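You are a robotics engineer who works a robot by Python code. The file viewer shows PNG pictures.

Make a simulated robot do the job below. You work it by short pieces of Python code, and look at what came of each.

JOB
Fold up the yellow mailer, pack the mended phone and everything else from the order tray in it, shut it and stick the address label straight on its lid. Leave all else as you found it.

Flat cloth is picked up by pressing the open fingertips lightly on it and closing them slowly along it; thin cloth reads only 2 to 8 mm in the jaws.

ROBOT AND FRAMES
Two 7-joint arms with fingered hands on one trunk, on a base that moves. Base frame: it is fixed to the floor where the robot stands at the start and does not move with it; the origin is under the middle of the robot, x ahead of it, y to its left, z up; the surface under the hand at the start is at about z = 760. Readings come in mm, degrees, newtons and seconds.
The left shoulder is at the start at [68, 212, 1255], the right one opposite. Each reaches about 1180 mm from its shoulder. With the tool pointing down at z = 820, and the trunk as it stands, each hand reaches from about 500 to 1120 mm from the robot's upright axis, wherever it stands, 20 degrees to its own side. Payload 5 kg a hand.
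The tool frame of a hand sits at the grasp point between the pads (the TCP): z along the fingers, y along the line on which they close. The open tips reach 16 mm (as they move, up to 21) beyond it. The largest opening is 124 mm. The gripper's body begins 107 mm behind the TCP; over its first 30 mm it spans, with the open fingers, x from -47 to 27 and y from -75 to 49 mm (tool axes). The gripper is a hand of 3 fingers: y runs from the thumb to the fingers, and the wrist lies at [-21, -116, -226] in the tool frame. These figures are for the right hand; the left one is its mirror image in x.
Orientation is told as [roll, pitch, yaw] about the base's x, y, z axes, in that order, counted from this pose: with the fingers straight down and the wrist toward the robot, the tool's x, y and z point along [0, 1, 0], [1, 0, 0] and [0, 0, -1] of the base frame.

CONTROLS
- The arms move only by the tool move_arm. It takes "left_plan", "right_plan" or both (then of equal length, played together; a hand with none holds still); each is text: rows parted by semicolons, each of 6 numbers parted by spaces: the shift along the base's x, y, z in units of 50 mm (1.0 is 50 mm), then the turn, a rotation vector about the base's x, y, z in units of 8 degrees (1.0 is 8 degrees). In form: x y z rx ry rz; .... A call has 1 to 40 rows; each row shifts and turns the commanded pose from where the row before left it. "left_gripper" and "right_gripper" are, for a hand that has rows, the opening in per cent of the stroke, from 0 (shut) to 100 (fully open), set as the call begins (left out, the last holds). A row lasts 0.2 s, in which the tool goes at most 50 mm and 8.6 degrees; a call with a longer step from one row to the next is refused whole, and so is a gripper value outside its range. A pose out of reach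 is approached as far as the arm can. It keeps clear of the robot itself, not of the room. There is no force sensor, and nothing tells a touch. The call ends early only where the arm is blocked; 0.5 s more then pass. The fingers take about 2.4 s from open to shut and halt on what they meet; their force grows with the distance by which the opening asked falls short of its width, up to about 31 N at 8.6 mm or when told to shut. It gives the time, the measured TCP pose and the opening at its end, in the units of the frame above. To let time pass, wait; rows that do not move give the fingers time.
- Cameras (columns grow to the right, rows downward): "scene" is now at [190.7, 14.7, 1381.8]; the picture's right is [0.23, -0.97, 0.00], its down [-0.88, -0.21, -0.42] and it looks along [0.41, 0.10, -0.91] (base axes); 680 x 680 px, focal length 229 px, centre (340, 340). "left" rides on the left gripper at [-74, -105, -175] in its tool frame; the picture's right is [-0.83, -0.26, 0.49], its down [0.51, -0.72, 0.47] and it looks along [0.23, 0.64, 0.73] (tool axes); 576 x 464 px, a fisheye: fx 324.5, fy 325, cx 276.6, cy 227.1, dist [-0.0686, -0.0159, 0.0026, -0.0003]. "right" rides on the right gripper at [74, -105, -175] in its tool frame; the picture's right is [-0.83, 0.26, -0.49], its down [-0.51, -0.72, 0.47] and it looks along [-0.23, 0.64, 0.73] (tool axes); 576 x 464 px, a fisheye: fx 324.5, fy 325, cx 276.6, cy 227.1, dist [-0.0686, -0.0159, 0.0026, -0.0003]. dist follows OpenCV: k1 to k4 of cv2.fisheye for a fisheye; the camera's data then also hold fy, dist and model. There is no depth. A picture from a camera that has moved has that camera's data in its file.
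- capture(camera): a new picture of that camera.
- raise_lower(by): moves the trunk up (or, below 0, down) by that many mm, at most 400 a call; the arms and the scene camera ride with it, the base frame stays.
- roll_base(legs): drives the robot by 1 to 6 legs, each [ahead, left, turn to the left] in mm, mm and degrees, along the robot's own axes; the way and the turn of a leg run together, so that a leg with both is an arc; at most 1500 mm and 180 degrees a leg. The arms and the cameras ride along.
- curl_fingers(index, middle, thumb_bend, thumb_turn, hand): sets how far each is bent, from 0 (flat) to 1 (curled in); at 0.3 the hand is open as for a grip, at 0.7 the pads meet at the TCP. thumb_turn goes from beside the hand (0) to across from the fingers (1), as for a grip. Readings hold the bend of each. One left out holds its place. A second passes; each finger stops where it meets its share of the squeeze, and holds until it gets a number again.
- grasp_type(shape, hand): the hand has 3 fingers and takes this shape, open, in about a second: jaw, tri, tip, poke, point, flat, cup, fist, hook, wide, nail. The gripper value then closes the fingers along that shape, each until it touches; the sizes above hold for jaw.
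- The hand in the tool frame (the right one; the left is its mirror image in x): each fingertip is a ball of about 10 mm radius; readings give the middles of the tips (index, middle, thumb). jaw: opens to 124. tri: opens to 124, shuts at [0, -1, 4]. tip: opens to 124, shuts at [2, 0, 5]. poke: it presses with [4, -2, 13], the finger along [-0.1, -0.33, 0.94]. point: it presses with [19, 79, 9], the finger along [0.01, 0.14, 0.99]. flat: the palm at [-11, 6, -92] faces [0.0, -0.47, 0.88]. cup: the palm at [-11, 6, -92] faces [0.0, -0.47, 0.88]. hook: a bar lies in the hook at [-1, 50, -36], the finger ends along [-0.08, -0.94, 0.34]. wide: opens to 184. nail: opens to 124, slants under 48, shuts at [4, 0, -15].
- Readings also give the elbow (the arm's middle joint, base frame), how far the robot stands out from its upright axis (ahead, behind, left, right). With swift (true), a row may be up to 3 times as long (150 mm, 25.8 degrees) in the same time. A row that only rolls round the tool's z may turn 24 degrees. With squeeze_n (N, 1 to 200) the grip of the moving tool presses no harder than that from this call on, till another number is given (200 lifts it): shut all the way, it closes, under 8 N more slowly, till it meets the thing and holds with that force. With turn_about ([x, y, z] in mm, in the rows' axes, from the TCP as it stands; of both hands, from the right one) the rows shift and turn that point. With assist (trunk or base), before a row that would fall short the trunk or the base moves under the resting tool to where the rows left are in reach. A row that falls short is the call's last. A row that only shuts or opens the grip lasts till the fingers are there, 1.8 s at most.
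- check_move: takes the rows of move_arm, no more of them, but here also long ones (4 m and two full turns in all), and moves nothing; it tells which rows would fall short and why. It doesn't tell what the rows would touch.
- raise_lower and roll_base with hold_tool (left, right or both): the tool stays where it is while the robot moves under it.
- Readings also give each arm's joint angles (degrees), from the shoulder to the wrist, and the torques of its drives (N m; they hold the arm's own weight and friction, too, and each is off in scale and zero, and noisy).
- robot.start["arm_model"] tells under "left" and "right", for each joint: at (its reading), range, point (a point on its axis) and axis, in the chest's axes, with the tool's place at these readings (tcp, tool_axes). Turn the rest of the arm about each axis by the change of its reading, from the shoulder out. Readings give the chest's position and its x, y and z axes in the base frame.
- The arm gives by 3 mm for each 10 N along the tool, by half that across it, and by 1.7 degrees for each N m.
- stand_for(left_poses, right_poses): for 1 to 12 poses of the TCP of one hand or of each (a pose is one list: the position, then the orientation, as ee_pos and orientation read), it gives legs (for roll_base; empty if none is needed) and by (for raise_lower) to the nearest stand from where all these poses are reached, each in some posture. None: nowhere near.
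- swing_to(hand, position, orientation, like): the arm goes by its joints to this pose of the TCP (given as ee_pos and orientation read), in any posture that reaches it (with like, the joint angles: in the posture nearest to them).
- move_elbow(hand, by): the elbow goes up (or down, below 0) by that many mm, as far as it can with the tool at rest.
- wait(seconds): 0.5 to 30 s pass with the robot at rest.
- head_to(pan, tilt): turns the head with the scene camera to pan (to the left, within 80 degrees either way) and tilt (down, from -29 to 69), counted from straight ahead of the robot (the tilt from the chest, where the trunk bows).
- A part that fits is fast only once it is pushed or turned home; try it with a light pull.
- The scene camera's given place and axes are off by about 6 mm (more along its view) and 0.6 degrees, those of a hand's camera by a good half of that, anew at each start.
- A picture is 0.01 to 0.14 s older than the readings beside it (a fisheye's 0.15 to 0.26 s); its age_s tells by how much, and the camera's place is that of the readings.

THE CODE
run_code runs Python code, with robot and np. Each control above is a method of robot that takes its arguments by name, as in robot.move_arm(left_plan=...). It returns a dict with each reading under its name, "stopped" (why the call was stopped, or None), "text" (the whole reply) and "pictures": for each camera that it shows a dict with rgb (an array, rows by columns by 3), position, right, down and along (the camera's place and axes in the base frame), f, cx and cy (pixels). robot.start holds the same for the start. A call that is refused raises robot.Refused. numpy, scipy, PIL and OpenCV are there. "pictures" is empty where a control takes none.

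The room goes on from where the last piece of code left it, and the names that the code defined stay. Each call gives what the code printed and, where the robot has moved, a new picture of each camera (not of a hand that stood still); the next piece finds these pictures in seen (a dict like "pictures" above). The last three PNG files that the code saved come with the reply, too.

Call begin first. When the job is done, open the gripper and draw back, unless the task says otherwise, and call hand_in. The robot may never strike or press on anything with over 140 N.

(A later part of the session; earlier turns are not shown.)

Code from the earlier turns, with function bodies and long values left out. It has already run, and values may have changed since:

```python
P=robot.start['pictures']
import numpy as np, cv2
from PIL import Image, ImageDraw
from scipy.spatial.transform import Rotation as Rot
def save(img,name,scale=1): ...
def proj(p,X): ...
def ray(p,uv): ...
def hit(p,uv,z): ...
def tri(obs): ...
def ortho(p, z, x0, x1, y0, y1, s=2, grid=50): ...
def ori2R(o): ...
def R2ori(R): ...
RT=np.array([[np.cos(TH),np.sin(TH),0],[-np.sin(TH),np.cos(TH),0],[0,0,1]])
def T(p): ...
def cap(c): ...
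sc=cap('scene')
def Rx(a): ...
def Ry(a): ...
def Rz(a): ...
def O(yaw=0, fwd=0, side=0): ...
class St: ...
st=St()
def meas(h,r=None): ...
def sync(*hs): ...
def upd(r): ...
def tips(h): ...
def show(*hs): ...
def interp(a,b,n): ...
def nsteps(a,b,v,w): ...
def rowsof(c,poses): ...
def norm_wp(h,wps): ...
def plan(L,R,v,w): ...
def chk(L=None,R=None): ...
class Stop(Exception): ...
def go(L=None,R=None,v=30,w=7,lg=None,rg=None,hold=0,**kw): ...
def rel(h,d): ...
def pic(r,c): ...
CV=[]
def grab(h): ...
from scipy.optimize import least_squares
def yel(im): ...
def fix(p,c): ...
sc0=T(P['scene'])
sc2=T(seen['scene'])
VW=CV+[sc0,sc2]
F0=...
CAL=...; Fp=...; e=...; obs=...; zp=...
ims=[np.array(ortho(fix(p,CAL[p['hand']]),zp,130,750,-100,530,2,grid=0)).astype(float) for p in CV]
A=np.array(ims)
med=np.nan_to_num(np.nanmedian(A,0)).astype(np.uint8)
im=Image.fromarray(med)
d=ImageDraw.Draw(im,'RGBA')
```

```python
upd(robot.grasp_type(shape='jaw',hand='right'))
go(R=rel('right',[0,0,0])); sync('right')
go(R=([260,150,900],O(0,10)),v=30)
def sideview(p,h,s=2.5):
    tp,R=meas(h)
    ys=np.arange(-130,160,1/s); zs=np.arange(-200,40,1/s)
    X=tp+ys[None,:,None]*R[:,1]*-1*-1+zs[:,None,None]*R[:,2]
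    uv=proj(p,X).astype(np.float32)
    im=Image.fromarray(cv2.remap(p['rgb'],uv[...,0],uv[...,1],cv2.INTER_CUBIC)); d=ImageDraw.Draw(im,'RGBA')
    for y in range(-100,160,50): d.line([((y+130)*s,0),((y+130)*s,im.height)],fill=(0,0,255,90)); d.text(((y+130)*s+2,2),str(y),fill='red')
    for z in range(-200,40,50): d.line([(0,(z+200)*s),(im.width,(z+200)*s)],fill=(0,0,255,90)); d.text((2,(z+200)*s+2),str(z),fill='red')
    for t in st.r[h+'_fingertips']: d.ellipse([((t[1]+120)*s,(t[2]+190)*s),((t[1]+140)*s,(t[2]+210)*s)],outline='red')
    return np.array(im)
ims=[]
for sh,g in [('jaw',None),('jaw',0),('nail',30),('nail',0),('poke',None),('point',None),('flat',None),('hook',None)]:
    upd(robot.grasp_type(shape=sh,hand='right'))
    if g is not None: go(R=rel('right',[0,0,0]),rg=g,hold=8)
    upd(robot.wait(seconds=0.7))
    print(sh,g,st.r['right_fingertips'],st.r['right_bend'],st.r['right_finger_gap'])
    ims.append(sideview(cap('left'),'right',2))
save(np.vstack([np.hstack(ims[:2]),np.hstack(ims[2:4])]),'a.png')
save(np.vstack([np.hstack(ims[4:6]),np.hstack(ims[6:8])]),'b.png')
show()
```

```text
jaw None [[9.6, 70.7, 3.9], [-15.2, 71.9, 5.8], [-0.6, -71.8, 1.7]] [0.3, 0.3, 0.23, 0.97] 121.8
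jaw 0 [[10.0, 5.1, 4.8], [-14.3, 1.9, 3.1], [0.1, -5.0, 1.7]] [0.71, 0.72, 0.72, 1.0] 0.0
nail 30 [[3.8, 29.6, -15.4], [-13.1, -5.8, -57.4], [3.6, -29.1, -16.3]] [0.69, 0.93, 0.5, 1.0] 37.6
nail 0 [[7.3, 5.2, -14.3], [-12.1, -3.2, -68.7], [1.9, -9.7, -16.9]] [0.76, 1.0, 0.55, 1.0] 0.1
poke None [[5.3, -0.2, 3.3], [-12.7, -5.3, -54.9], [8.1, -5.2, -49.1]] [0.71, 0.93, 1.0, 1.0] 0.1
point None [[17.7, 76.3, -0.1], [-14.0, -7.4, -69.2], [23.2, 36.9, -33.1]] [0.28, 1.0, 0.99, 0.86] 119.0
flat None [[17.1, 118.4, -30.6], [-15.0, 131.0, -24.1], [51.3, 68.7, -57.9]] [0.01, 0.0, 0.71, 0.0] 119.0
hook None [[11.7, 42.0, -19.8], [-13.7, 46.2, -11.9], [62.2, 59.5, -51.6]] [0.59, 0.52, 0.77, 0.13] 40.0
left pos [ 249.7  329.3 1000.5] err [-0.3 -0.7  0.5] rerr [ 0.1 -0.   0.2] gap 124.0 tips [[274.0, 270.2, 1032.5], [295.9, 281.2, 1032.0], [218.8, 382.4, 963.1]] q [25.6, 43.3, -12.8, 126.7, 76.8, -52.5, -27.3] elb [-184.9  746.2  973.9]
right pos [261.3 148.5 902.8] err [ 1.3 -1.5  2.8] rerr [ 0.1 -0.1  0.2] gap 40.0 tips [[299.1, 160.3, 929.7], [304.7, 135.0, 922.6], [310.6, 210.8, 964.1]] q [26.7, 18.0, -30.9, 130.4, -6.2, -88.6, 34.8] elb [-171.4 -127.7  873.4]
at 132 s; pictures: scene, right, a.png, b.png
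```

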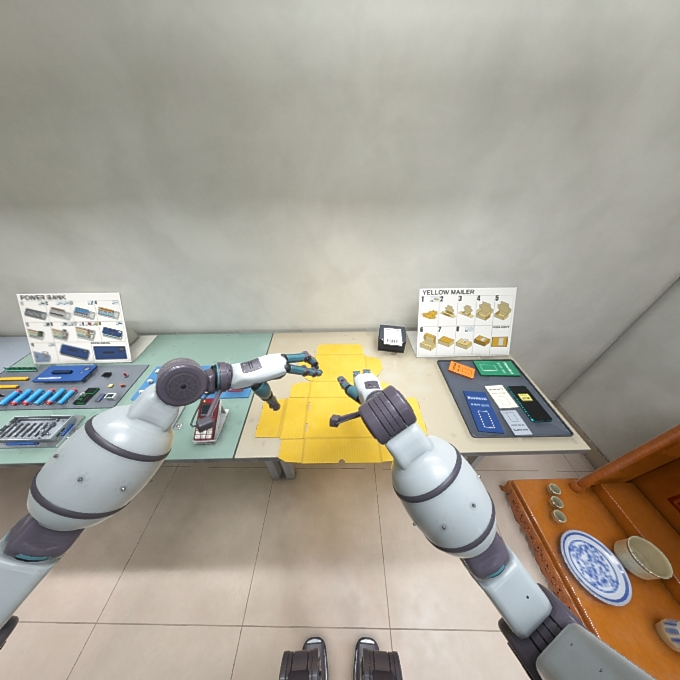

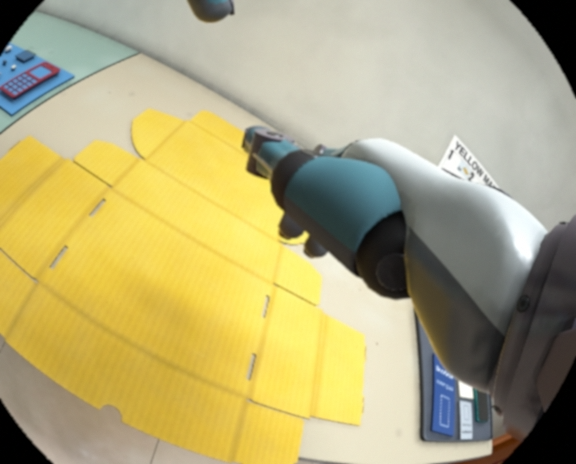

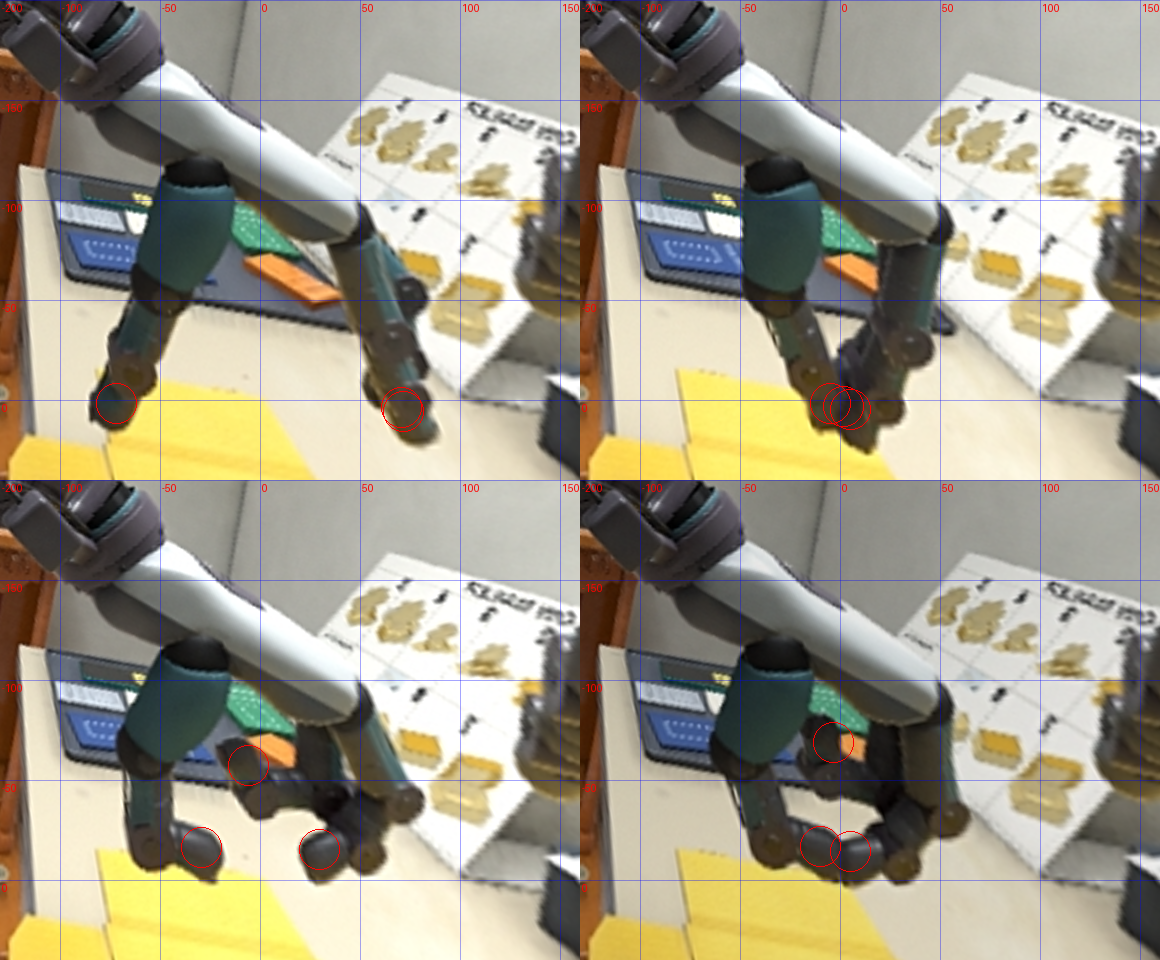

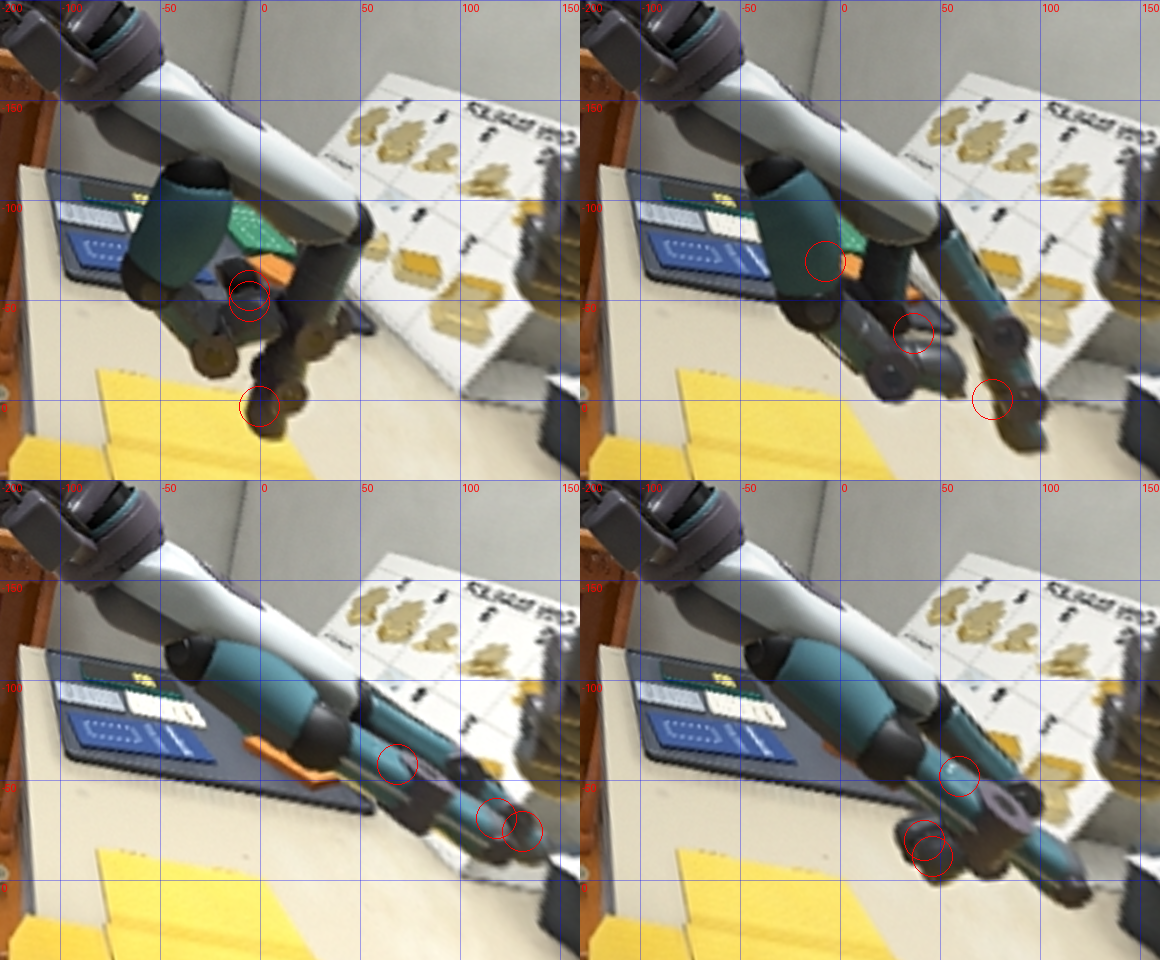

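```python
lib4=r'''
# ---- mailer model: frame at middle of base, a ahead, b left
HD=79.;HW=123.;WH=77.
def mk_panels():
    Pn={}
    def add(n,par,pt,out,poly): Pn[n]=dict(par=par,pt=np.array(list(pt)+[0.]),out=np.array(list(out)+[0.]),poly=np.array([list(q)+[0.] for q in poly]))
    add('base',None,(0,0),(1,0),[(-HD,-HW),(HD,-HW),(HD,HW),(-HD,HW)])
    add('F','base',(-HD,0),(-1,0),[(-HD,-120),(-HD-WH,-120),(-HD-WH,-10),(-HD-WH+8,-7),(-HD-WH+10,0),(-HD-WH+8,7),(-HD-WH,10),(-HD-WH,120),(-HD,120)])
    add('B','base',(HD,0),(1,0),[(HD,-120),(HD+WH,-120),(HD+WH,120),(HD,120)])
    a0=HD+WH; a1=a0+154.5
    add('lid','B',(a0,0),(1,0),[(a0,-111.5),(a1,-111.5),(a1,111.5),(a0,111.5)])
    add('tuck','lid',(a1,0),(1,0),[(a1,-107),(a1+58,-107),(a1+69,-102),(a1+74,-90),(a1+74,90),(a1+69,102),(a1+58,107),(a1,107)])
    for s,n in((1,'L'),(-1,'R')):
        for t,w in((-1,'F'),(1,'B')):
            add('e'+w+n,w,(0,s*120),(0,s),[(t*(HD+2),s*120),(t*(HD+2),s*194),(t*(HD+61),s*194),(t*(HD+73),s*170),(t*(HD+75),s*120)])
        add('S'+n,'base',(0,s*HW),(0,s),[(-HD,s*HW),(-HD,s*201),(HD,s*201),(HD,s*HW)])
        add('P'+n,'S'+n,(0,s*201),(0,s),[(-76,s*201),(-76,s*207.5),(76,s*207.5),(76,s*201)])
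        add('I'+n,'P'+n,(0,s*207.5),(0,s),[(-76,s*207.5),(-74,s*284),(-55,s*284),(-54,s*287),(-31,s*287),(-30,s*284),(30,s*284),(31,s*287),(54,s*287),(55,s*284),(74,s*284),(76,s*207.5)])
        add('w'+n,'lid',(0,s*111.5),(0,s),[(a0+3,s*111.5),(a0+9,s*131),(a0+25,s*151),(a0+46,s*168),(a0+68,s*180.5),(a0+124,s*180.5),(a0+149,s*111.5)])
    return Pn
PN=mk_panels()
def frames(M):
    Fr={'base':(Rz(M['yaw'])@Ry(M.get('pitch',0))@Rx(M.get('roll',0)),np.array([M['u'],M['v'],M.get('z',762.)]))}
    for n,p in PN.items():
        if n=='base': continue
        R,t=Fr[p['par']]; ax=np.cross(p['out'],[0,0,1]); Q=Rot.from_rotvec(ax*np.radians(M.get(n,0))).as_matrix()
        Fr[n]=(R@Q,t+R@(p['pt']-Q@p['pt']))
    return Fr
def W(M,n,q):
    R,t=frames(M)[n]; q=np.array(q,float)
    if q.shape[-1]==2: q=np.concatenate([q,np.zeros(q.shape[:-1]+(1,))],-1)
    return q@R.T+t
def dense(poly,step=6):
    o=[]
    for a,b in zip(poly,np.roll(poly,-1,0)):
        n=max(1,int(np.linalg.norm(b-a)/step)); o+=[a+(b-a)*k/n for k in range(n)]
    return np.array(o+[poly[0]])
SLOTS=[np.array([(t*26,s*114,0),(t*59,s*114,0),(t*59,s*120,0),(t*26,s*120,0)],float) for s in(1,-1) for t in(1,-1)]
def overlay(p,M,s=2,crop=None,only=None,pts=None):
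    im=Image.fromarray(p['rgb']).resize((p['rgb'].shape[1]*s,p['rgb'].shape[0]*s),Image.BICUBIC); d=ImageDraw.Draw(im,'RGBA')
    if M is not None:
        Fr=frames(M)
        for n,poly in [(n,q['poly']) for n,q in PN.items()]+[('base',x) for x in SLOTS]:
            if only and n not in only: continue
            R,t=Fr[n]; uv=(proj(p,dense(poly)@R.T+t)+.5)*s-.5
            for a,b in zip(uv[:-1],uv[1:]):
                if max(abs(a).max(),abs(b).max())<3000: d.line([tuple(a),tuple(b)],fill=(255,0,0,170) if n[0] in 'ewtI' else (0,0,255,170))
    if pts is not None:
        for a in (proj(p,np.array(pts))+.5)*s-.5:
            if abs(a).max()<3000: d.ellipse([a[0]-3,a[1]-3,a[0]+3,a[1]+3],outline=(0,255,0,255))
    if crop: im=im.crop([c*s for c in crop])
    return np.array(im)
def tcp_for(h,i,X,R,tip=None):
    t=np.array(st.r[h+'_fingertips'][i] if tip is None else tip,float)
    return (np.array(X,float)-R@t,R)
def settle(*hs):
    hs=hs or ('left','right')
    go(L=rel('left',[0,0,0]) if 'left' in hs else None,R=rel('right',[0,0,0]) if 'right' in hs else None,hold=1); sync(*hs)
def shape(h,s): return upd(robot.grasp_type(shape=s,hand=h))
def tq(h): return np.array(st.r[h+'_joint torques'])
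'''
open('lib.py','a').write(lib4); exec(lib4)
M=dict(u=311.5,v=210.5,yaw=0.7)
save(overlay(sn('right'),M),'a.png')
shape('right','flat'); shape('left','jaw')
print(st.r['right_fingertips'])
Rr=O(25,22)
print(chk(R=[tcp_for('right',1,[130,150,860],Rr),tcp_for('right',1,[130,150,745],Rr),tcp_for('right',1,[260,150,830],Rr)])['text'])
print(chk(L=[([305,240,850],O(-90,0)),([305,240,775],O(-90,0))])['text'])
```

```text
[[15.9, 119.1, -29.0], [-14.5, 131.4, -24.4], [50.7, 69.5, -58.1]]
every row is in reach
right fingertips at the last pose, as now bent (base frame): [[166.0, 239.0, 832.0], [197.0, 226.0, 831.0], [101.0, 224.0, 839.0]]
every row is in reach
left fingertips at the last pose, as now bent (base frame): [[224.0, 255.0, 770.0], [248.0, 262.0, 769.0], [186.0, 393.0, 772.0]]
at 133 s; pictures: scene, right, a.png
```

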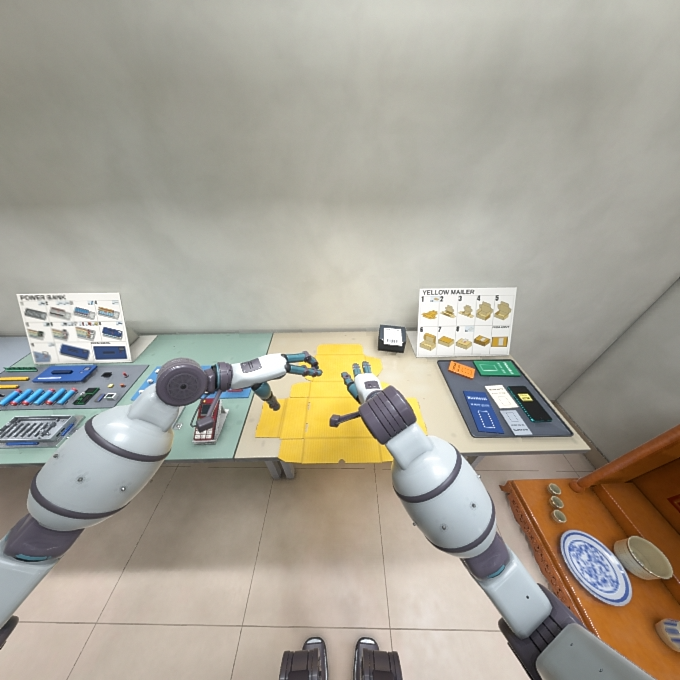

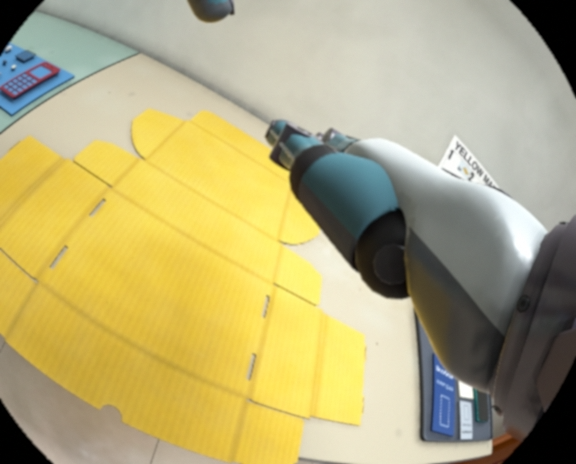

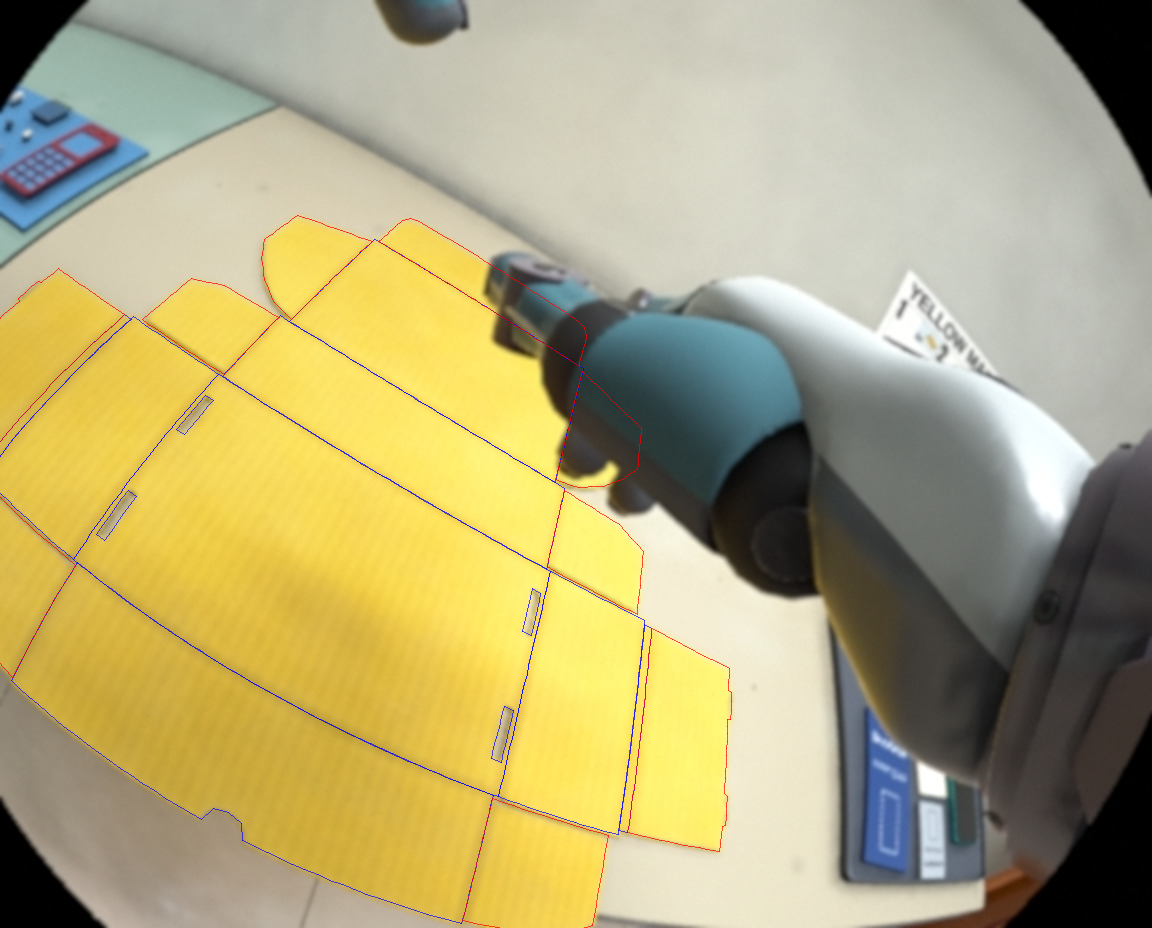

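```python
go(R=tcp_for('right',1,[120,140,860],Rr),v=30)
go(R=tcp_for('right',1,[125,140,748],Rr),L=([305,235,830],O(-90,0)),v=25)
go(L=([305,235,790],None),v=15)
settle(); show()
for z in [784,781,779,777,775,773]:
    go(L=([305,235,z],None),hold=1)
    print(z,meas('left')[0],tips('left')[:,2],tq('left'))
```

```text
left pos [304.7 233.1 787.8] err [0. 0. 0.] rerr [0. 0. 0.] gap 124.0 tips [[296.0, 162.2, 784.2], [320.5, 161.2, 783.1], [304.6, 305.0, 785.7]] q [50.0, 28.3, -44.7, 95.6, 69.3, -74.1, -49.3] elb [-18.1 628.9 967.1]
right pos [ 17.  104.8 677.2] err [0. 0. 0.] rerr [0. 0. 0.] gap 118.8 tips [[100.0, 161.5, 750.6], [125.3, 139.4, 749.0], [34.2, 168.7, 757.2]] q [-16.7, 36.4, -27.6, 124.3, -27.4, -23.0, 43.4] elb [-468.7 -268.3  977.3]
784 [305.3 235.1 785.8] [782.2 781.1 783.7] [42.8  5.  10.  16.9  1.2  0.9 -0.2]
781 [305.4 234.3 781.9] [778.3 777.2 779.8] [43.8  5.9 10.2 17.   1.2  0.7 -0.1]
779 [304.6 235.9 780.2] [776.6 775.5 778.1] [43.3  5.9 10.2 16.   1.2  0.9  0.1]
777 [305.6 234.1 778.2] [774.7 773.6 776. ] [41.3  5.8  9.9 15.6  1.3  0.8 -0.1]
775 [304.6 235.6 778.4] [775.4 774.2 775.7] [40.3  6.4  8.6 15.4  0.9  0.7 -0.2]
773 [305.2 235.8 777. ] [774.3 773.7 774.1] [36.6  5.6  6.7 13.1  0.6  0.2 -0.2]
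at 144 s; pictures: scene, right, left
```

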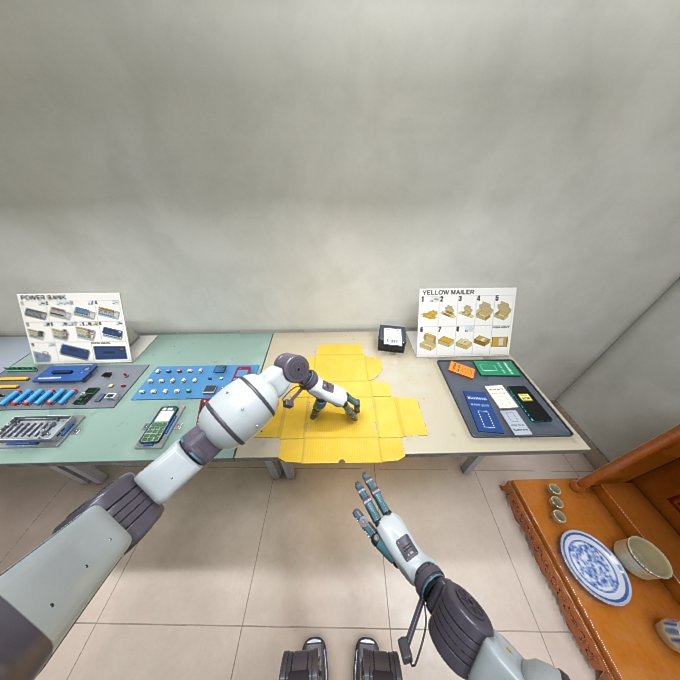

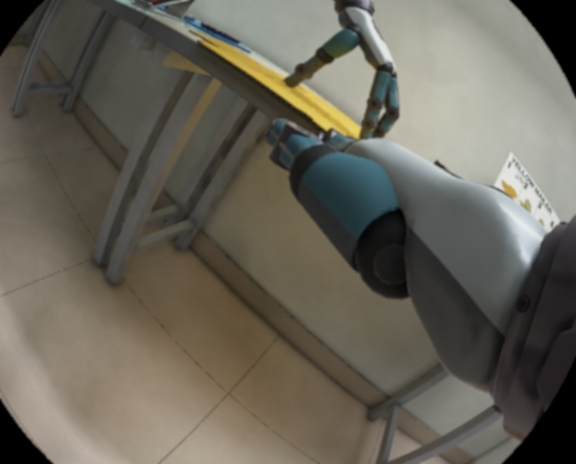

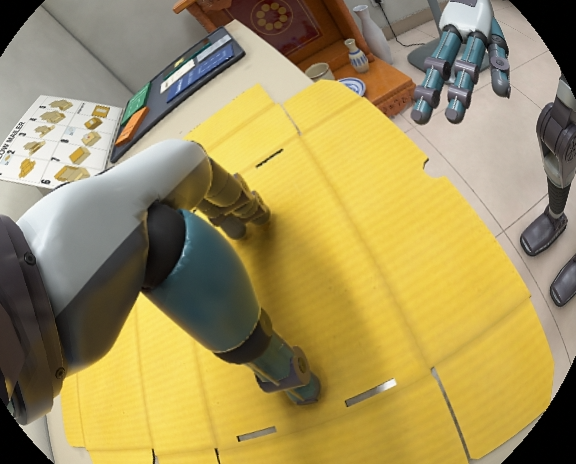

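```python
lib5=r'''
AM=robot.start['arm_model']
def armfk(h,r=None,q=None):
    r=r or st.r; m=AM[h]; q=np.array(r[h+'_joint angles'] if q is None else q)
    C=RT@np.array(r['chest axes']).T; c=RT@np.array(r['chest position'])
    R=np.eye(3); t=np.zeros(3); pts=[]; axs=[]
    for i in range(7):
        a=np.array(m['axis'][i]); p=np.array(m['point'][i])
        pts.append(C@(R@p+t)+c); axs.append(C@R@a)
        Q=Rot.from_rotvec(a/np.linalg.norm(a)*np.radians(q[i]-m['at'][i])).as_matrix()
        t=t+R@(p-Q@p); R=R@Q
    return np.array(pts),np.array(axs),C@(R@np.array(m['tcp'])+t)+c
def force(h,t0,at=None):
    pts,axs,tc=armfk(h); X=tc if at is None else at
    J=np.cross(axs,X-pts)/1000; w=np.array([1,1.5,2,2,6,6,6.])
    return -np.linalg.lstsq(J*w[:,None],(tq(h)-t0)*w,rcond=None)[0]
def onflap(M,n,ang,q,off):
    M2=dict(M); M2[n]=ang
    return W(M2,n,[q[0],q[1],off])
'''
open('lib.py','a').write(lib5); exec(lib5)
print(armfk('left')[2],meas('left')[0],force('left',np.array([43.5,5.9,10.2,16.6,1.2,.8,0])))
tm=np.array(st.r['right_fingertips'][1])
go(R=tcp_for('right',1,[163,140,745],Rr),v=12)
t0=tq('right'); print(tips('right')[1])
def arcF(angs,rho=68): return [tcp_for('right',1,onflap(M,'F',a,(-HD-rho,-70),-11),Rr,tm) for a in angs]
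for angs in([5,15,30],[40,50,60],[70,80,90]):
    go(R=arcF(angs),v=12); print(angs[-1],tips('right')[1],st.r['right_fingertips'][1],meas('right')[0]-st.cmd['right'][0],tips('left')[:,2])
M['F']=90
save(overlay(cap('left'),M),'a.png')
```

```text
[305.7 236.4 777.1] [305.2 235.8 777. ] [ 0.6  1.7 10. ]
[161.3 140.3 746.7]
30 [168.1 137.8 780.9] [-16.0, 129.9, -21.6] [-1.8 -0.2 -1. ] [776.1 775.2 774.4]
60 [187.7 137.9 812.4] [-14.5, 130.2, -22.9] [-2.4 -1.1  0.1] [776.6 775.7 774.9]
90 [221.2 141.4 830.3] [-14.2, 130.8, -24.3] [-0.5  0.7  1.1] [776.3 775.3 775.7]
at 150 s; pictures: scene, right, left, a.png
```

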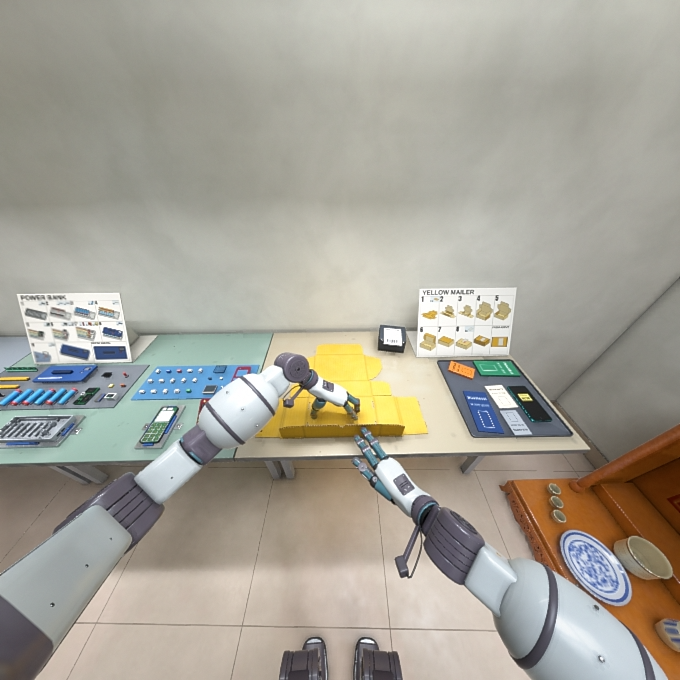

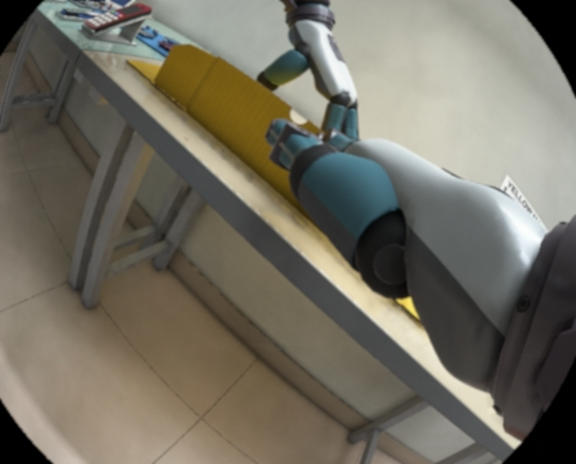

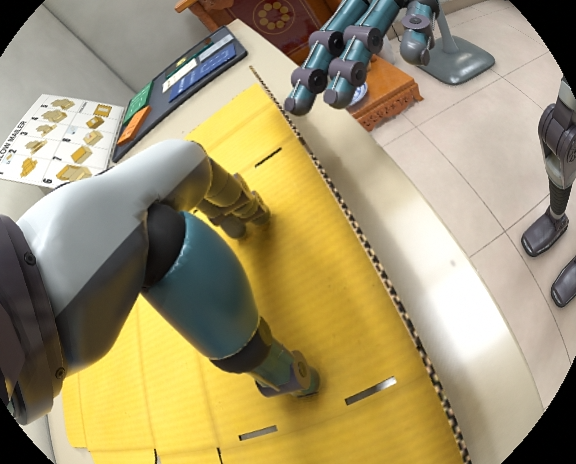

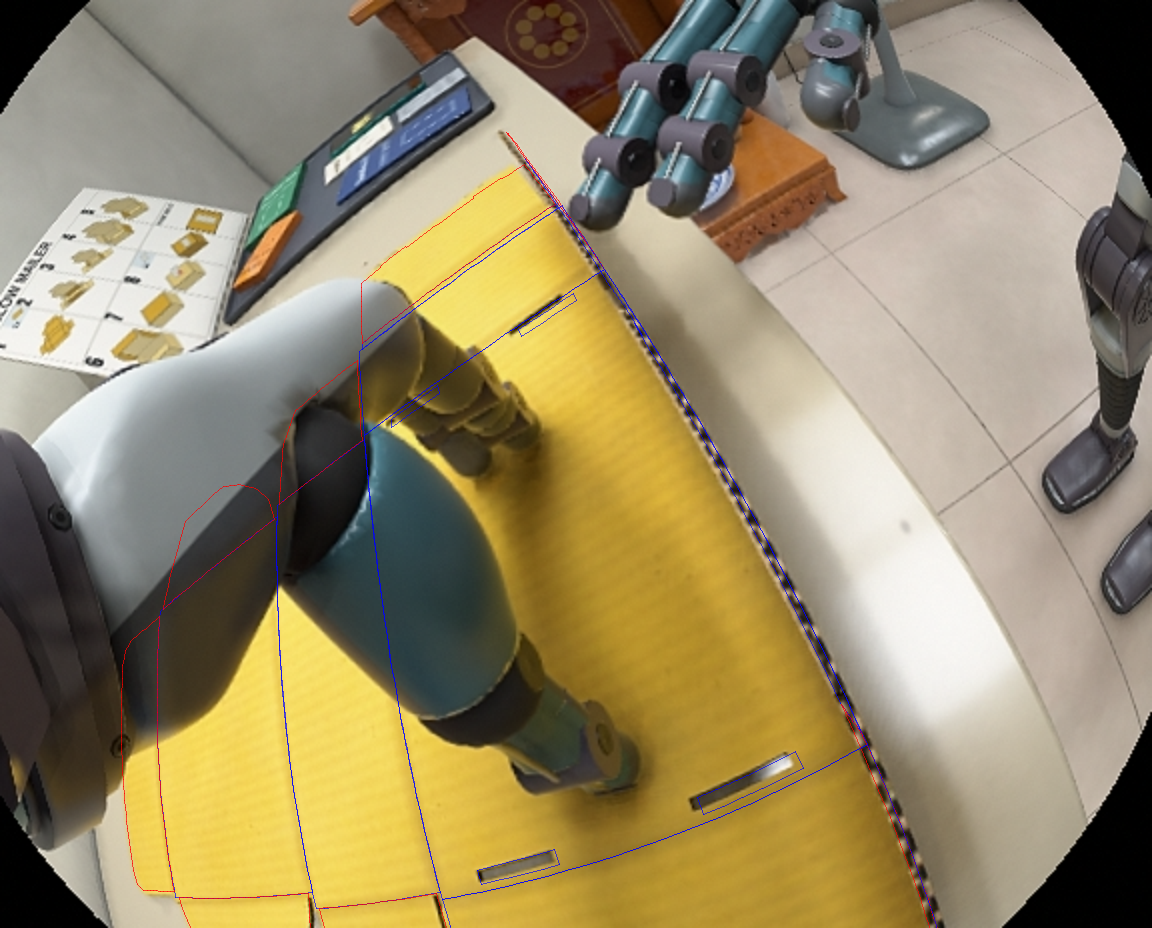

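```python
lib6=r'''
def solve_ang(M,n,q,p,uv,lo=-40,hi=200):
    A=np.arange(lo,hi,0.5); e=[np.linalg.norm(proj(p,onflap(M,n,a,q,0))-uv) for a in A]; i=int(np.argmin(e)); return A[i],round(e[i],1)
def fitM(M,keys,obs):
    # obs: (picture, panel, (a,b), (u,v))
    def res(x):
        M2=dict(M); M2.update(zip(keys,x)); return np.concatenate([proj(p,W(M2,n,q))-uv for p,n,q,uv in obs]+[(x-x0)/300])
    x0=np.array([M.get(k,0) for k in keys],float)
    from scipy.optimize import least_squares
    s=least_squares(res,x0); M.update(zip(keys,[round(float(v),1) for v in s.x])); print({k:M[k] for k in keys},'res',s.fun[:2*len(obs)])
'''
open('lib.py','a').write(lib6); exec(lib6)
t1=tq('right')
go(R=arcF([80,65,50,40]),v=10)
pa=cap('left'); upd(robot.wait(seconds=5)); pb=cap('left')
M['u']=314
save(np.hstack([overlay(pa,dict(M,F=60),crop=(200,0,576,464)),overlay(pb,dict(M,F=60),crop=(200,0,576,464))]),'a.png')
```

```text
at 159 s; pictures: scene, right, left, a.png
```

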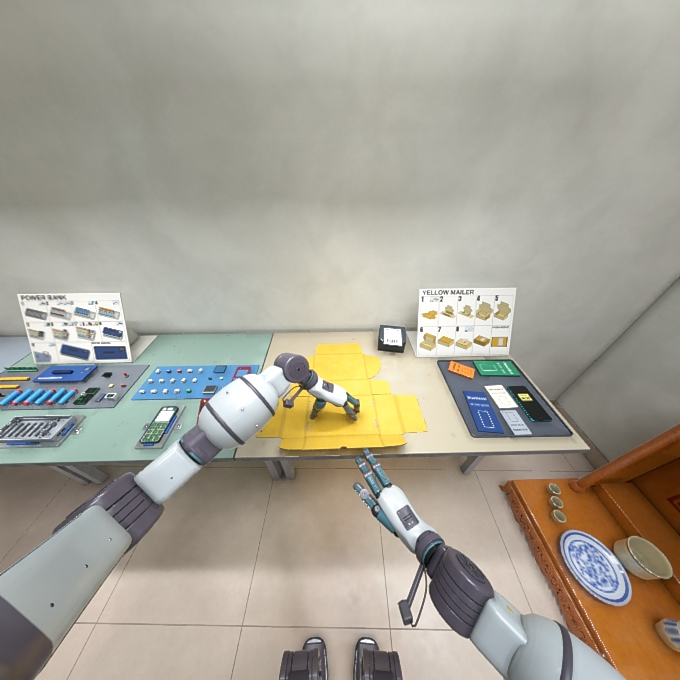

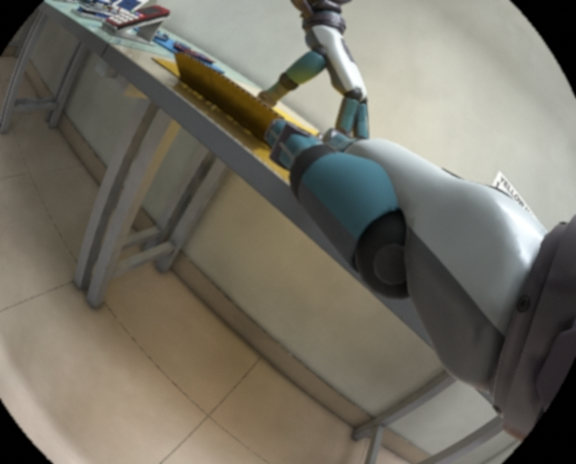

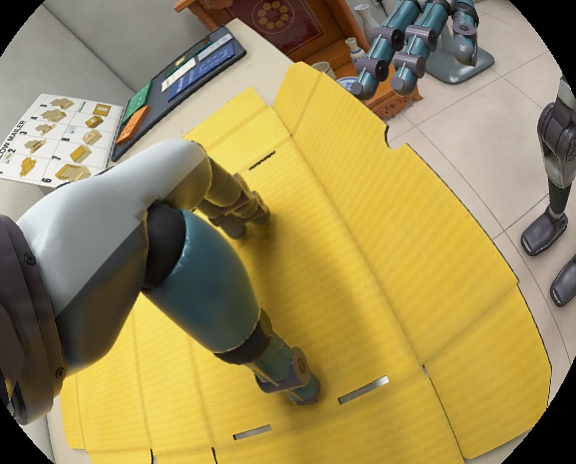

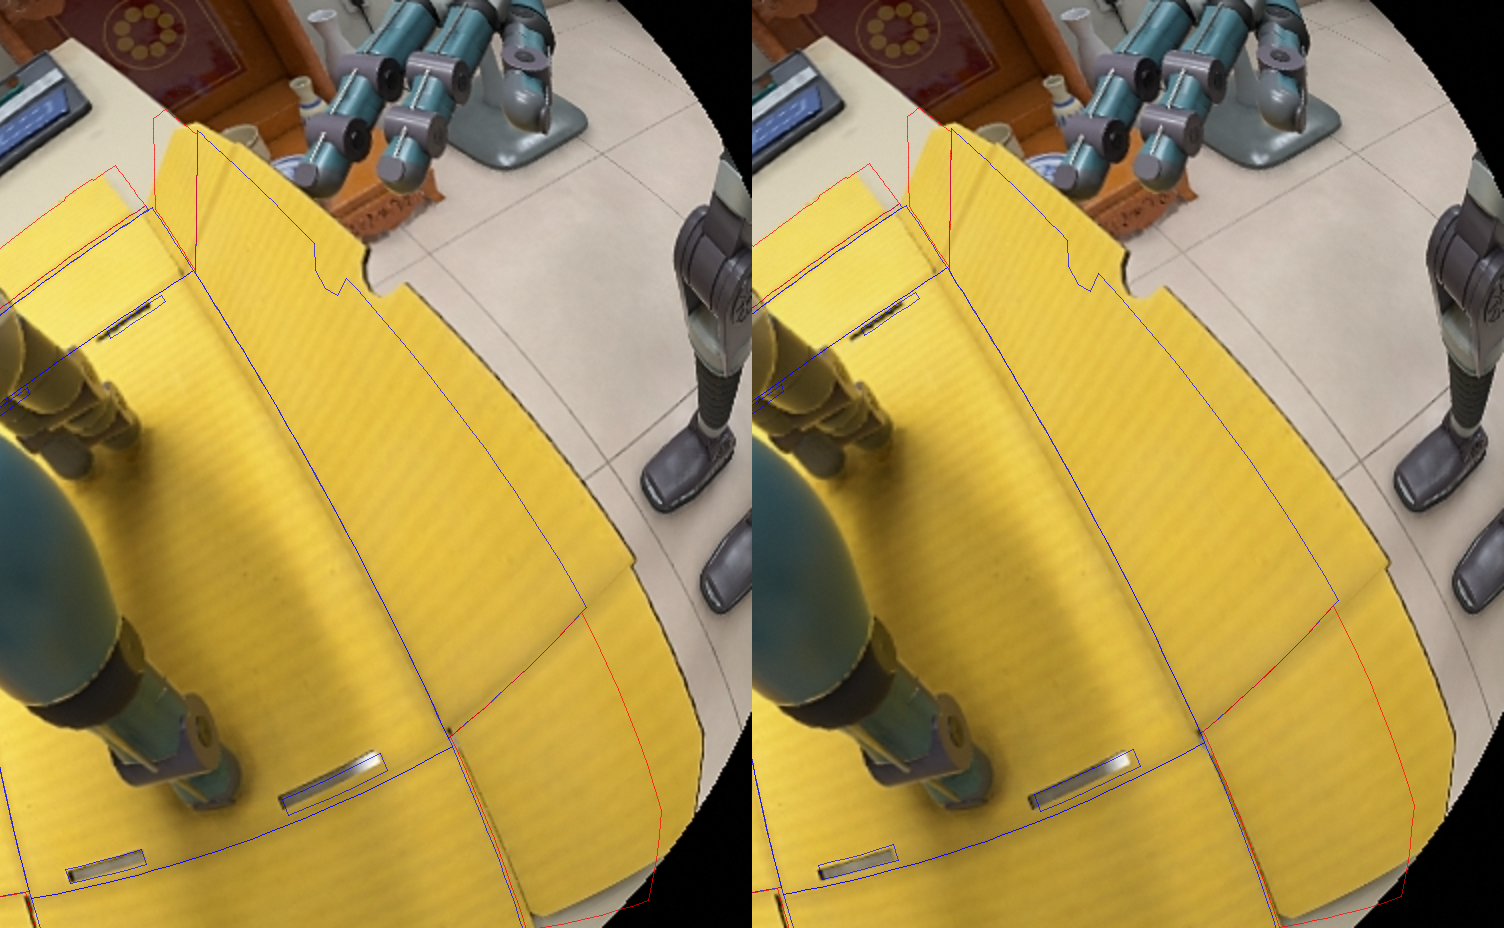

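```python
go(R=arcF([30,20,10,3]),v=10)
go(R=rel('right',[-30,0,0]),v=15)
pb=cap('left')
save(overlay(pb,dict(M,F=30,u=316),crop=(200,0,576,464)),'a.png')
```

```text
at 162 s; pictures: scene, right, a.png
```

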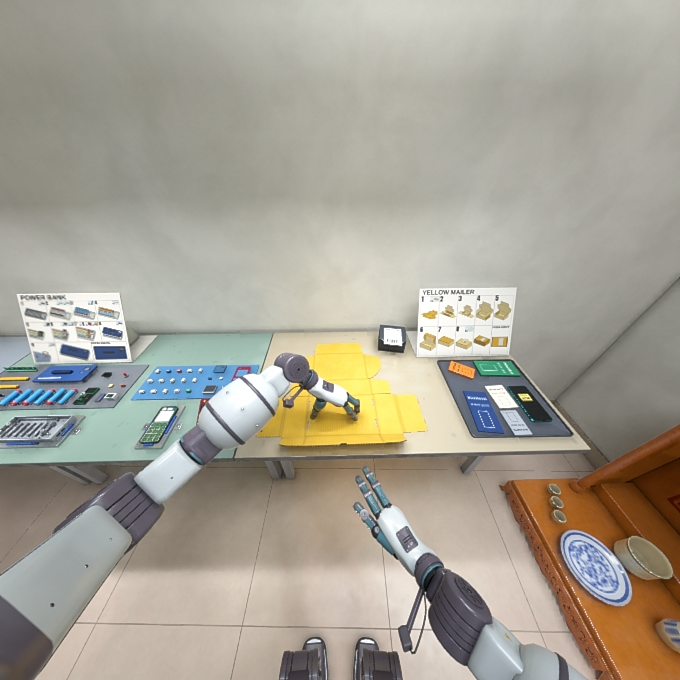

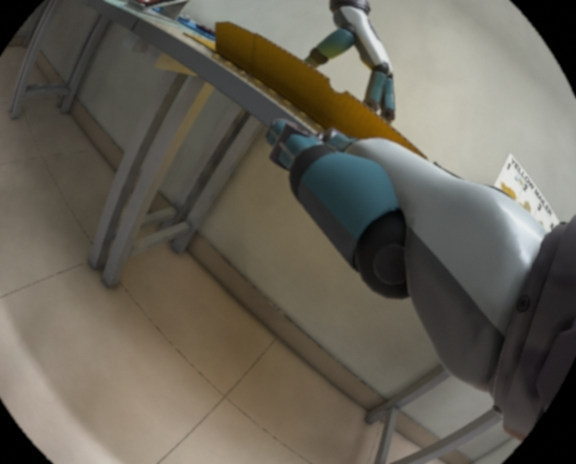

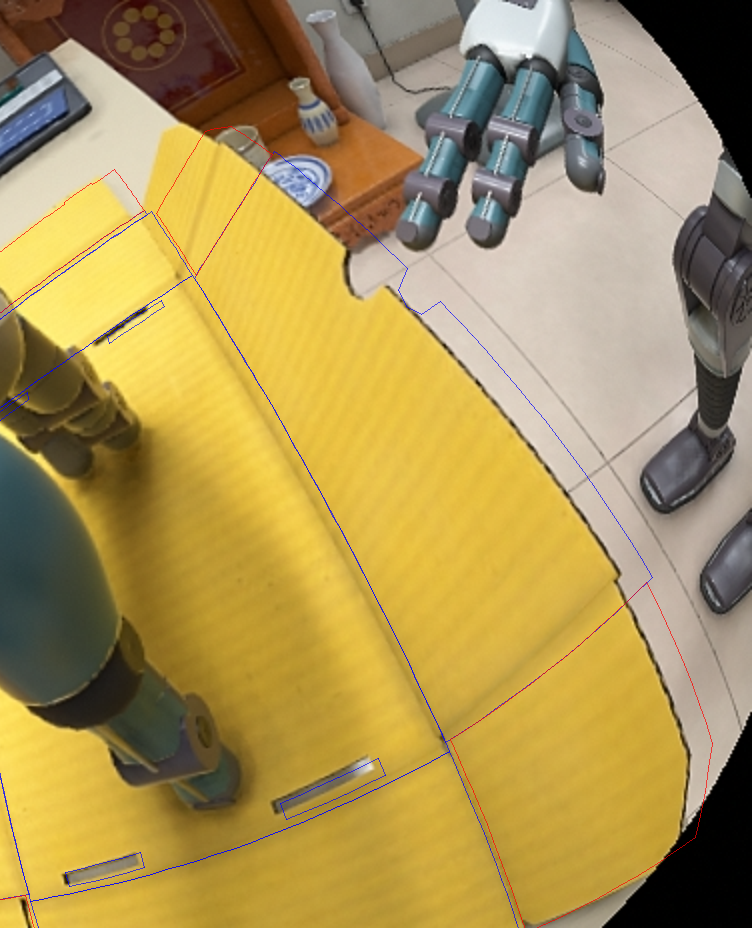

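```python
def px(x,y,x0=0,y0=0,s=2): return np.array([(x+.5)/s-.5+x0,(y+.5)/s-.5+y0])
fitM(M,['u','v','yaw','F'],[(pb,'base',(-26,117),px(277,806,200)),(pb,'base',(-59,117),px(372,764,200)),(pb,'base',(59,117),px(66,879,200)),(pb,'base',(26,117),px(139,860,200)),(pb,'base',(-26,-117),px(95,343,200)),(pb,'F',(-156,120),px(620,580,200)),(pb,'F',(-156,10),px(388,286,200)),(pb,'F',(-156,-10),px(348,247,200))])
go(L=([305,235,795],None),v=15)
go(L=[([350,235,795],None),([350,235,780],None),([350,235,771],None)],v=12,hold=1)
show('left')
print(M)
go(R=[tcp_for('right',1,[150,140,800],Rr,tm)]+arcF([45,60,75,90],62),v=12)
Rr2=O(25,5)
go(R=[tcp_for('right',1,onflap(M,'F',a,(-HD-62,-70),-11),O(25,f),tm) for a,f in[(105,18),(120,12),(130,8),(140,5)]],v=10,hold=3)
show()
pa=cap('left')
save(overlay(pa,dict(M,F=140),crop=(100,0,576,464)),'a.png')
```

```text
{'u': 319.4, 'v': 209.3, 'yaw': 1.7, 'F': 45.0} res [ 0.1  1.3  1.3 -0.7 -1.   0.4 -0.3 -0.3  2.   0.4 -1.2 -1.1 -1.7 -0.6  1.8  2.6]
left pos [350.  236.4 775. ] err [0.  1.4 4. ] rerr [-0.8 -0.1  0. ] gap 122.5 tips [[341.4, 165.4, 772.4], [365.1, 165.3, 772.9], [349.4, 309.2, 771.9]] q [52.9, 25.5, -44.2, 86.8, 71.3, -73.5, -55.0] elb [  5.2 605.  973.1]
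{'u': 319.4, 'v': 209.3, 'yaw': 1.7, 'F': 45.0}
left pos [351.8 235.2 778.3] err [1.8 0.2 7.3] rerr [-1.  -0.4  0.2] gap 114.6 tips [[343.4, 164.2, 775.9], [366.7, 163.7, 775.0], [350.9, 301.9, 773.9]] q [52.9, 25.4, -44.2, 86.8, 71.2, -73.2, -54.9] elb [  6.3 606.6 971.7]
right pos [157.9  97.3 777.8] err [-2.2  0.4  3.3] rerr [ 0.2 -1.1  0.3] gap 118.8 tips [[255.4, 161.5, 821.1], [281.9, 138.3, 816.9], [193.0, 170.3, 842.7]] q [19.2, 45.6, -40.0, 129.8, 11.6, -58.8, 33.6] elb [-235.5 -325.1  973.1]
at 170 s; pictures: scene, right, left, a.png
```

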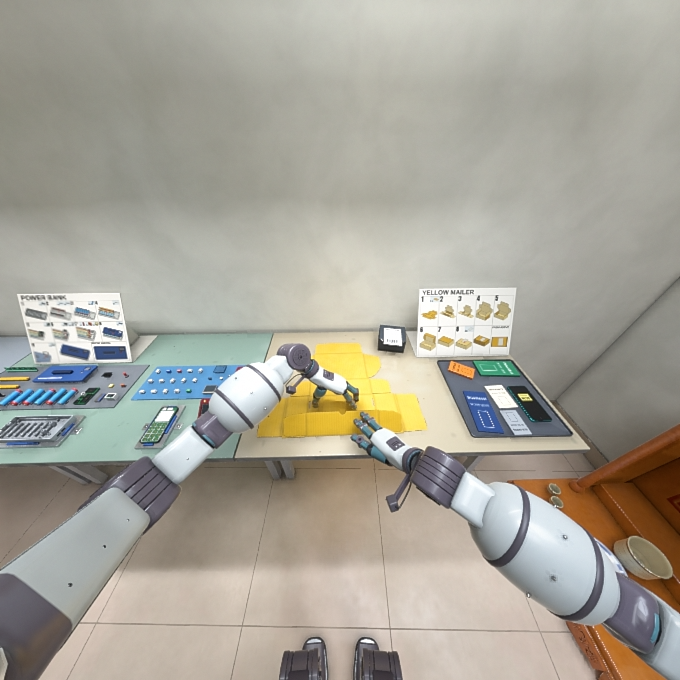

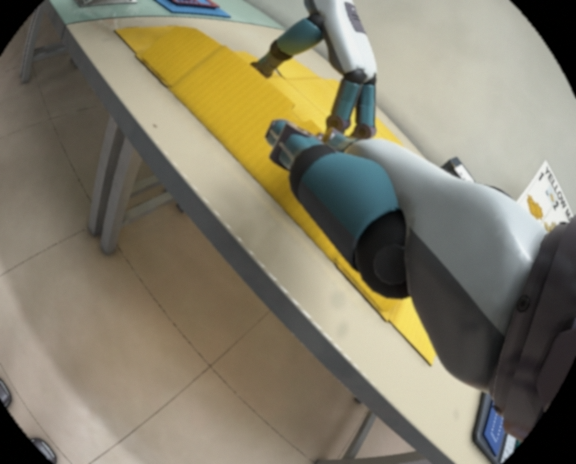

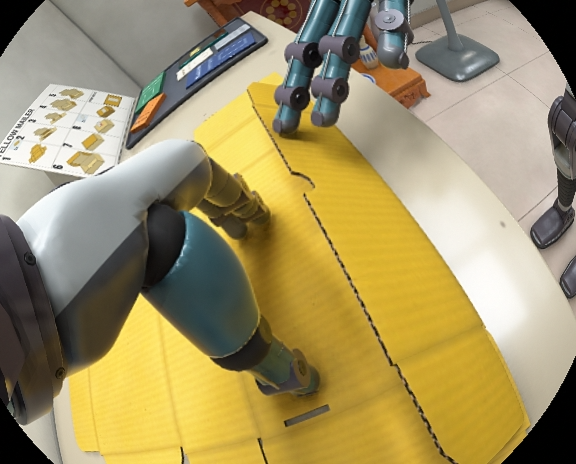

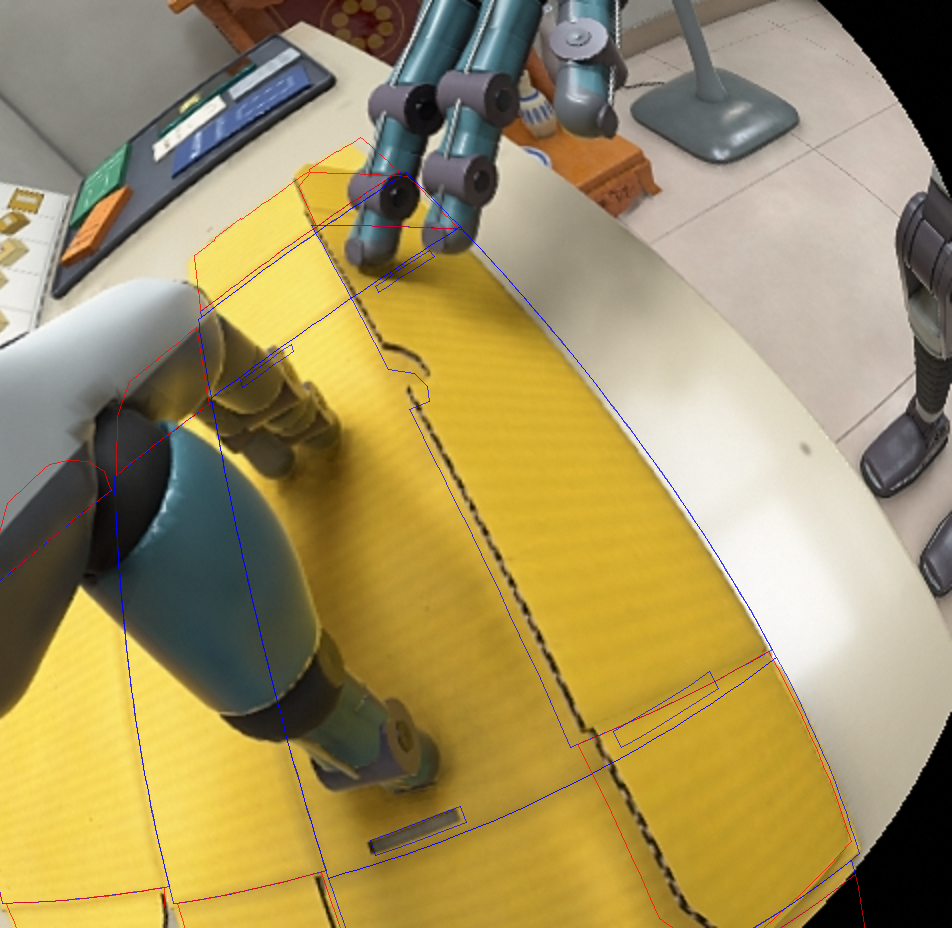

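```python
go(R=[tcp_for('right',1,onflap(M,'F',a,(-HD-62,-70),o),O(25,f),tm) for a,f,o in[(130,8,-11),(120,12,-11),(105,18,-11),(90,22,-11),(80,22,-13),(70,22,-25),(60,22,-50)]],v=10,hold=3)
pa=cap('left')
save(overlay(pa,dict(M,F=85),crop=(100,0,576,464)),'a.png')
```

```text
at 177 s; pictures: scene, right, a.png
```

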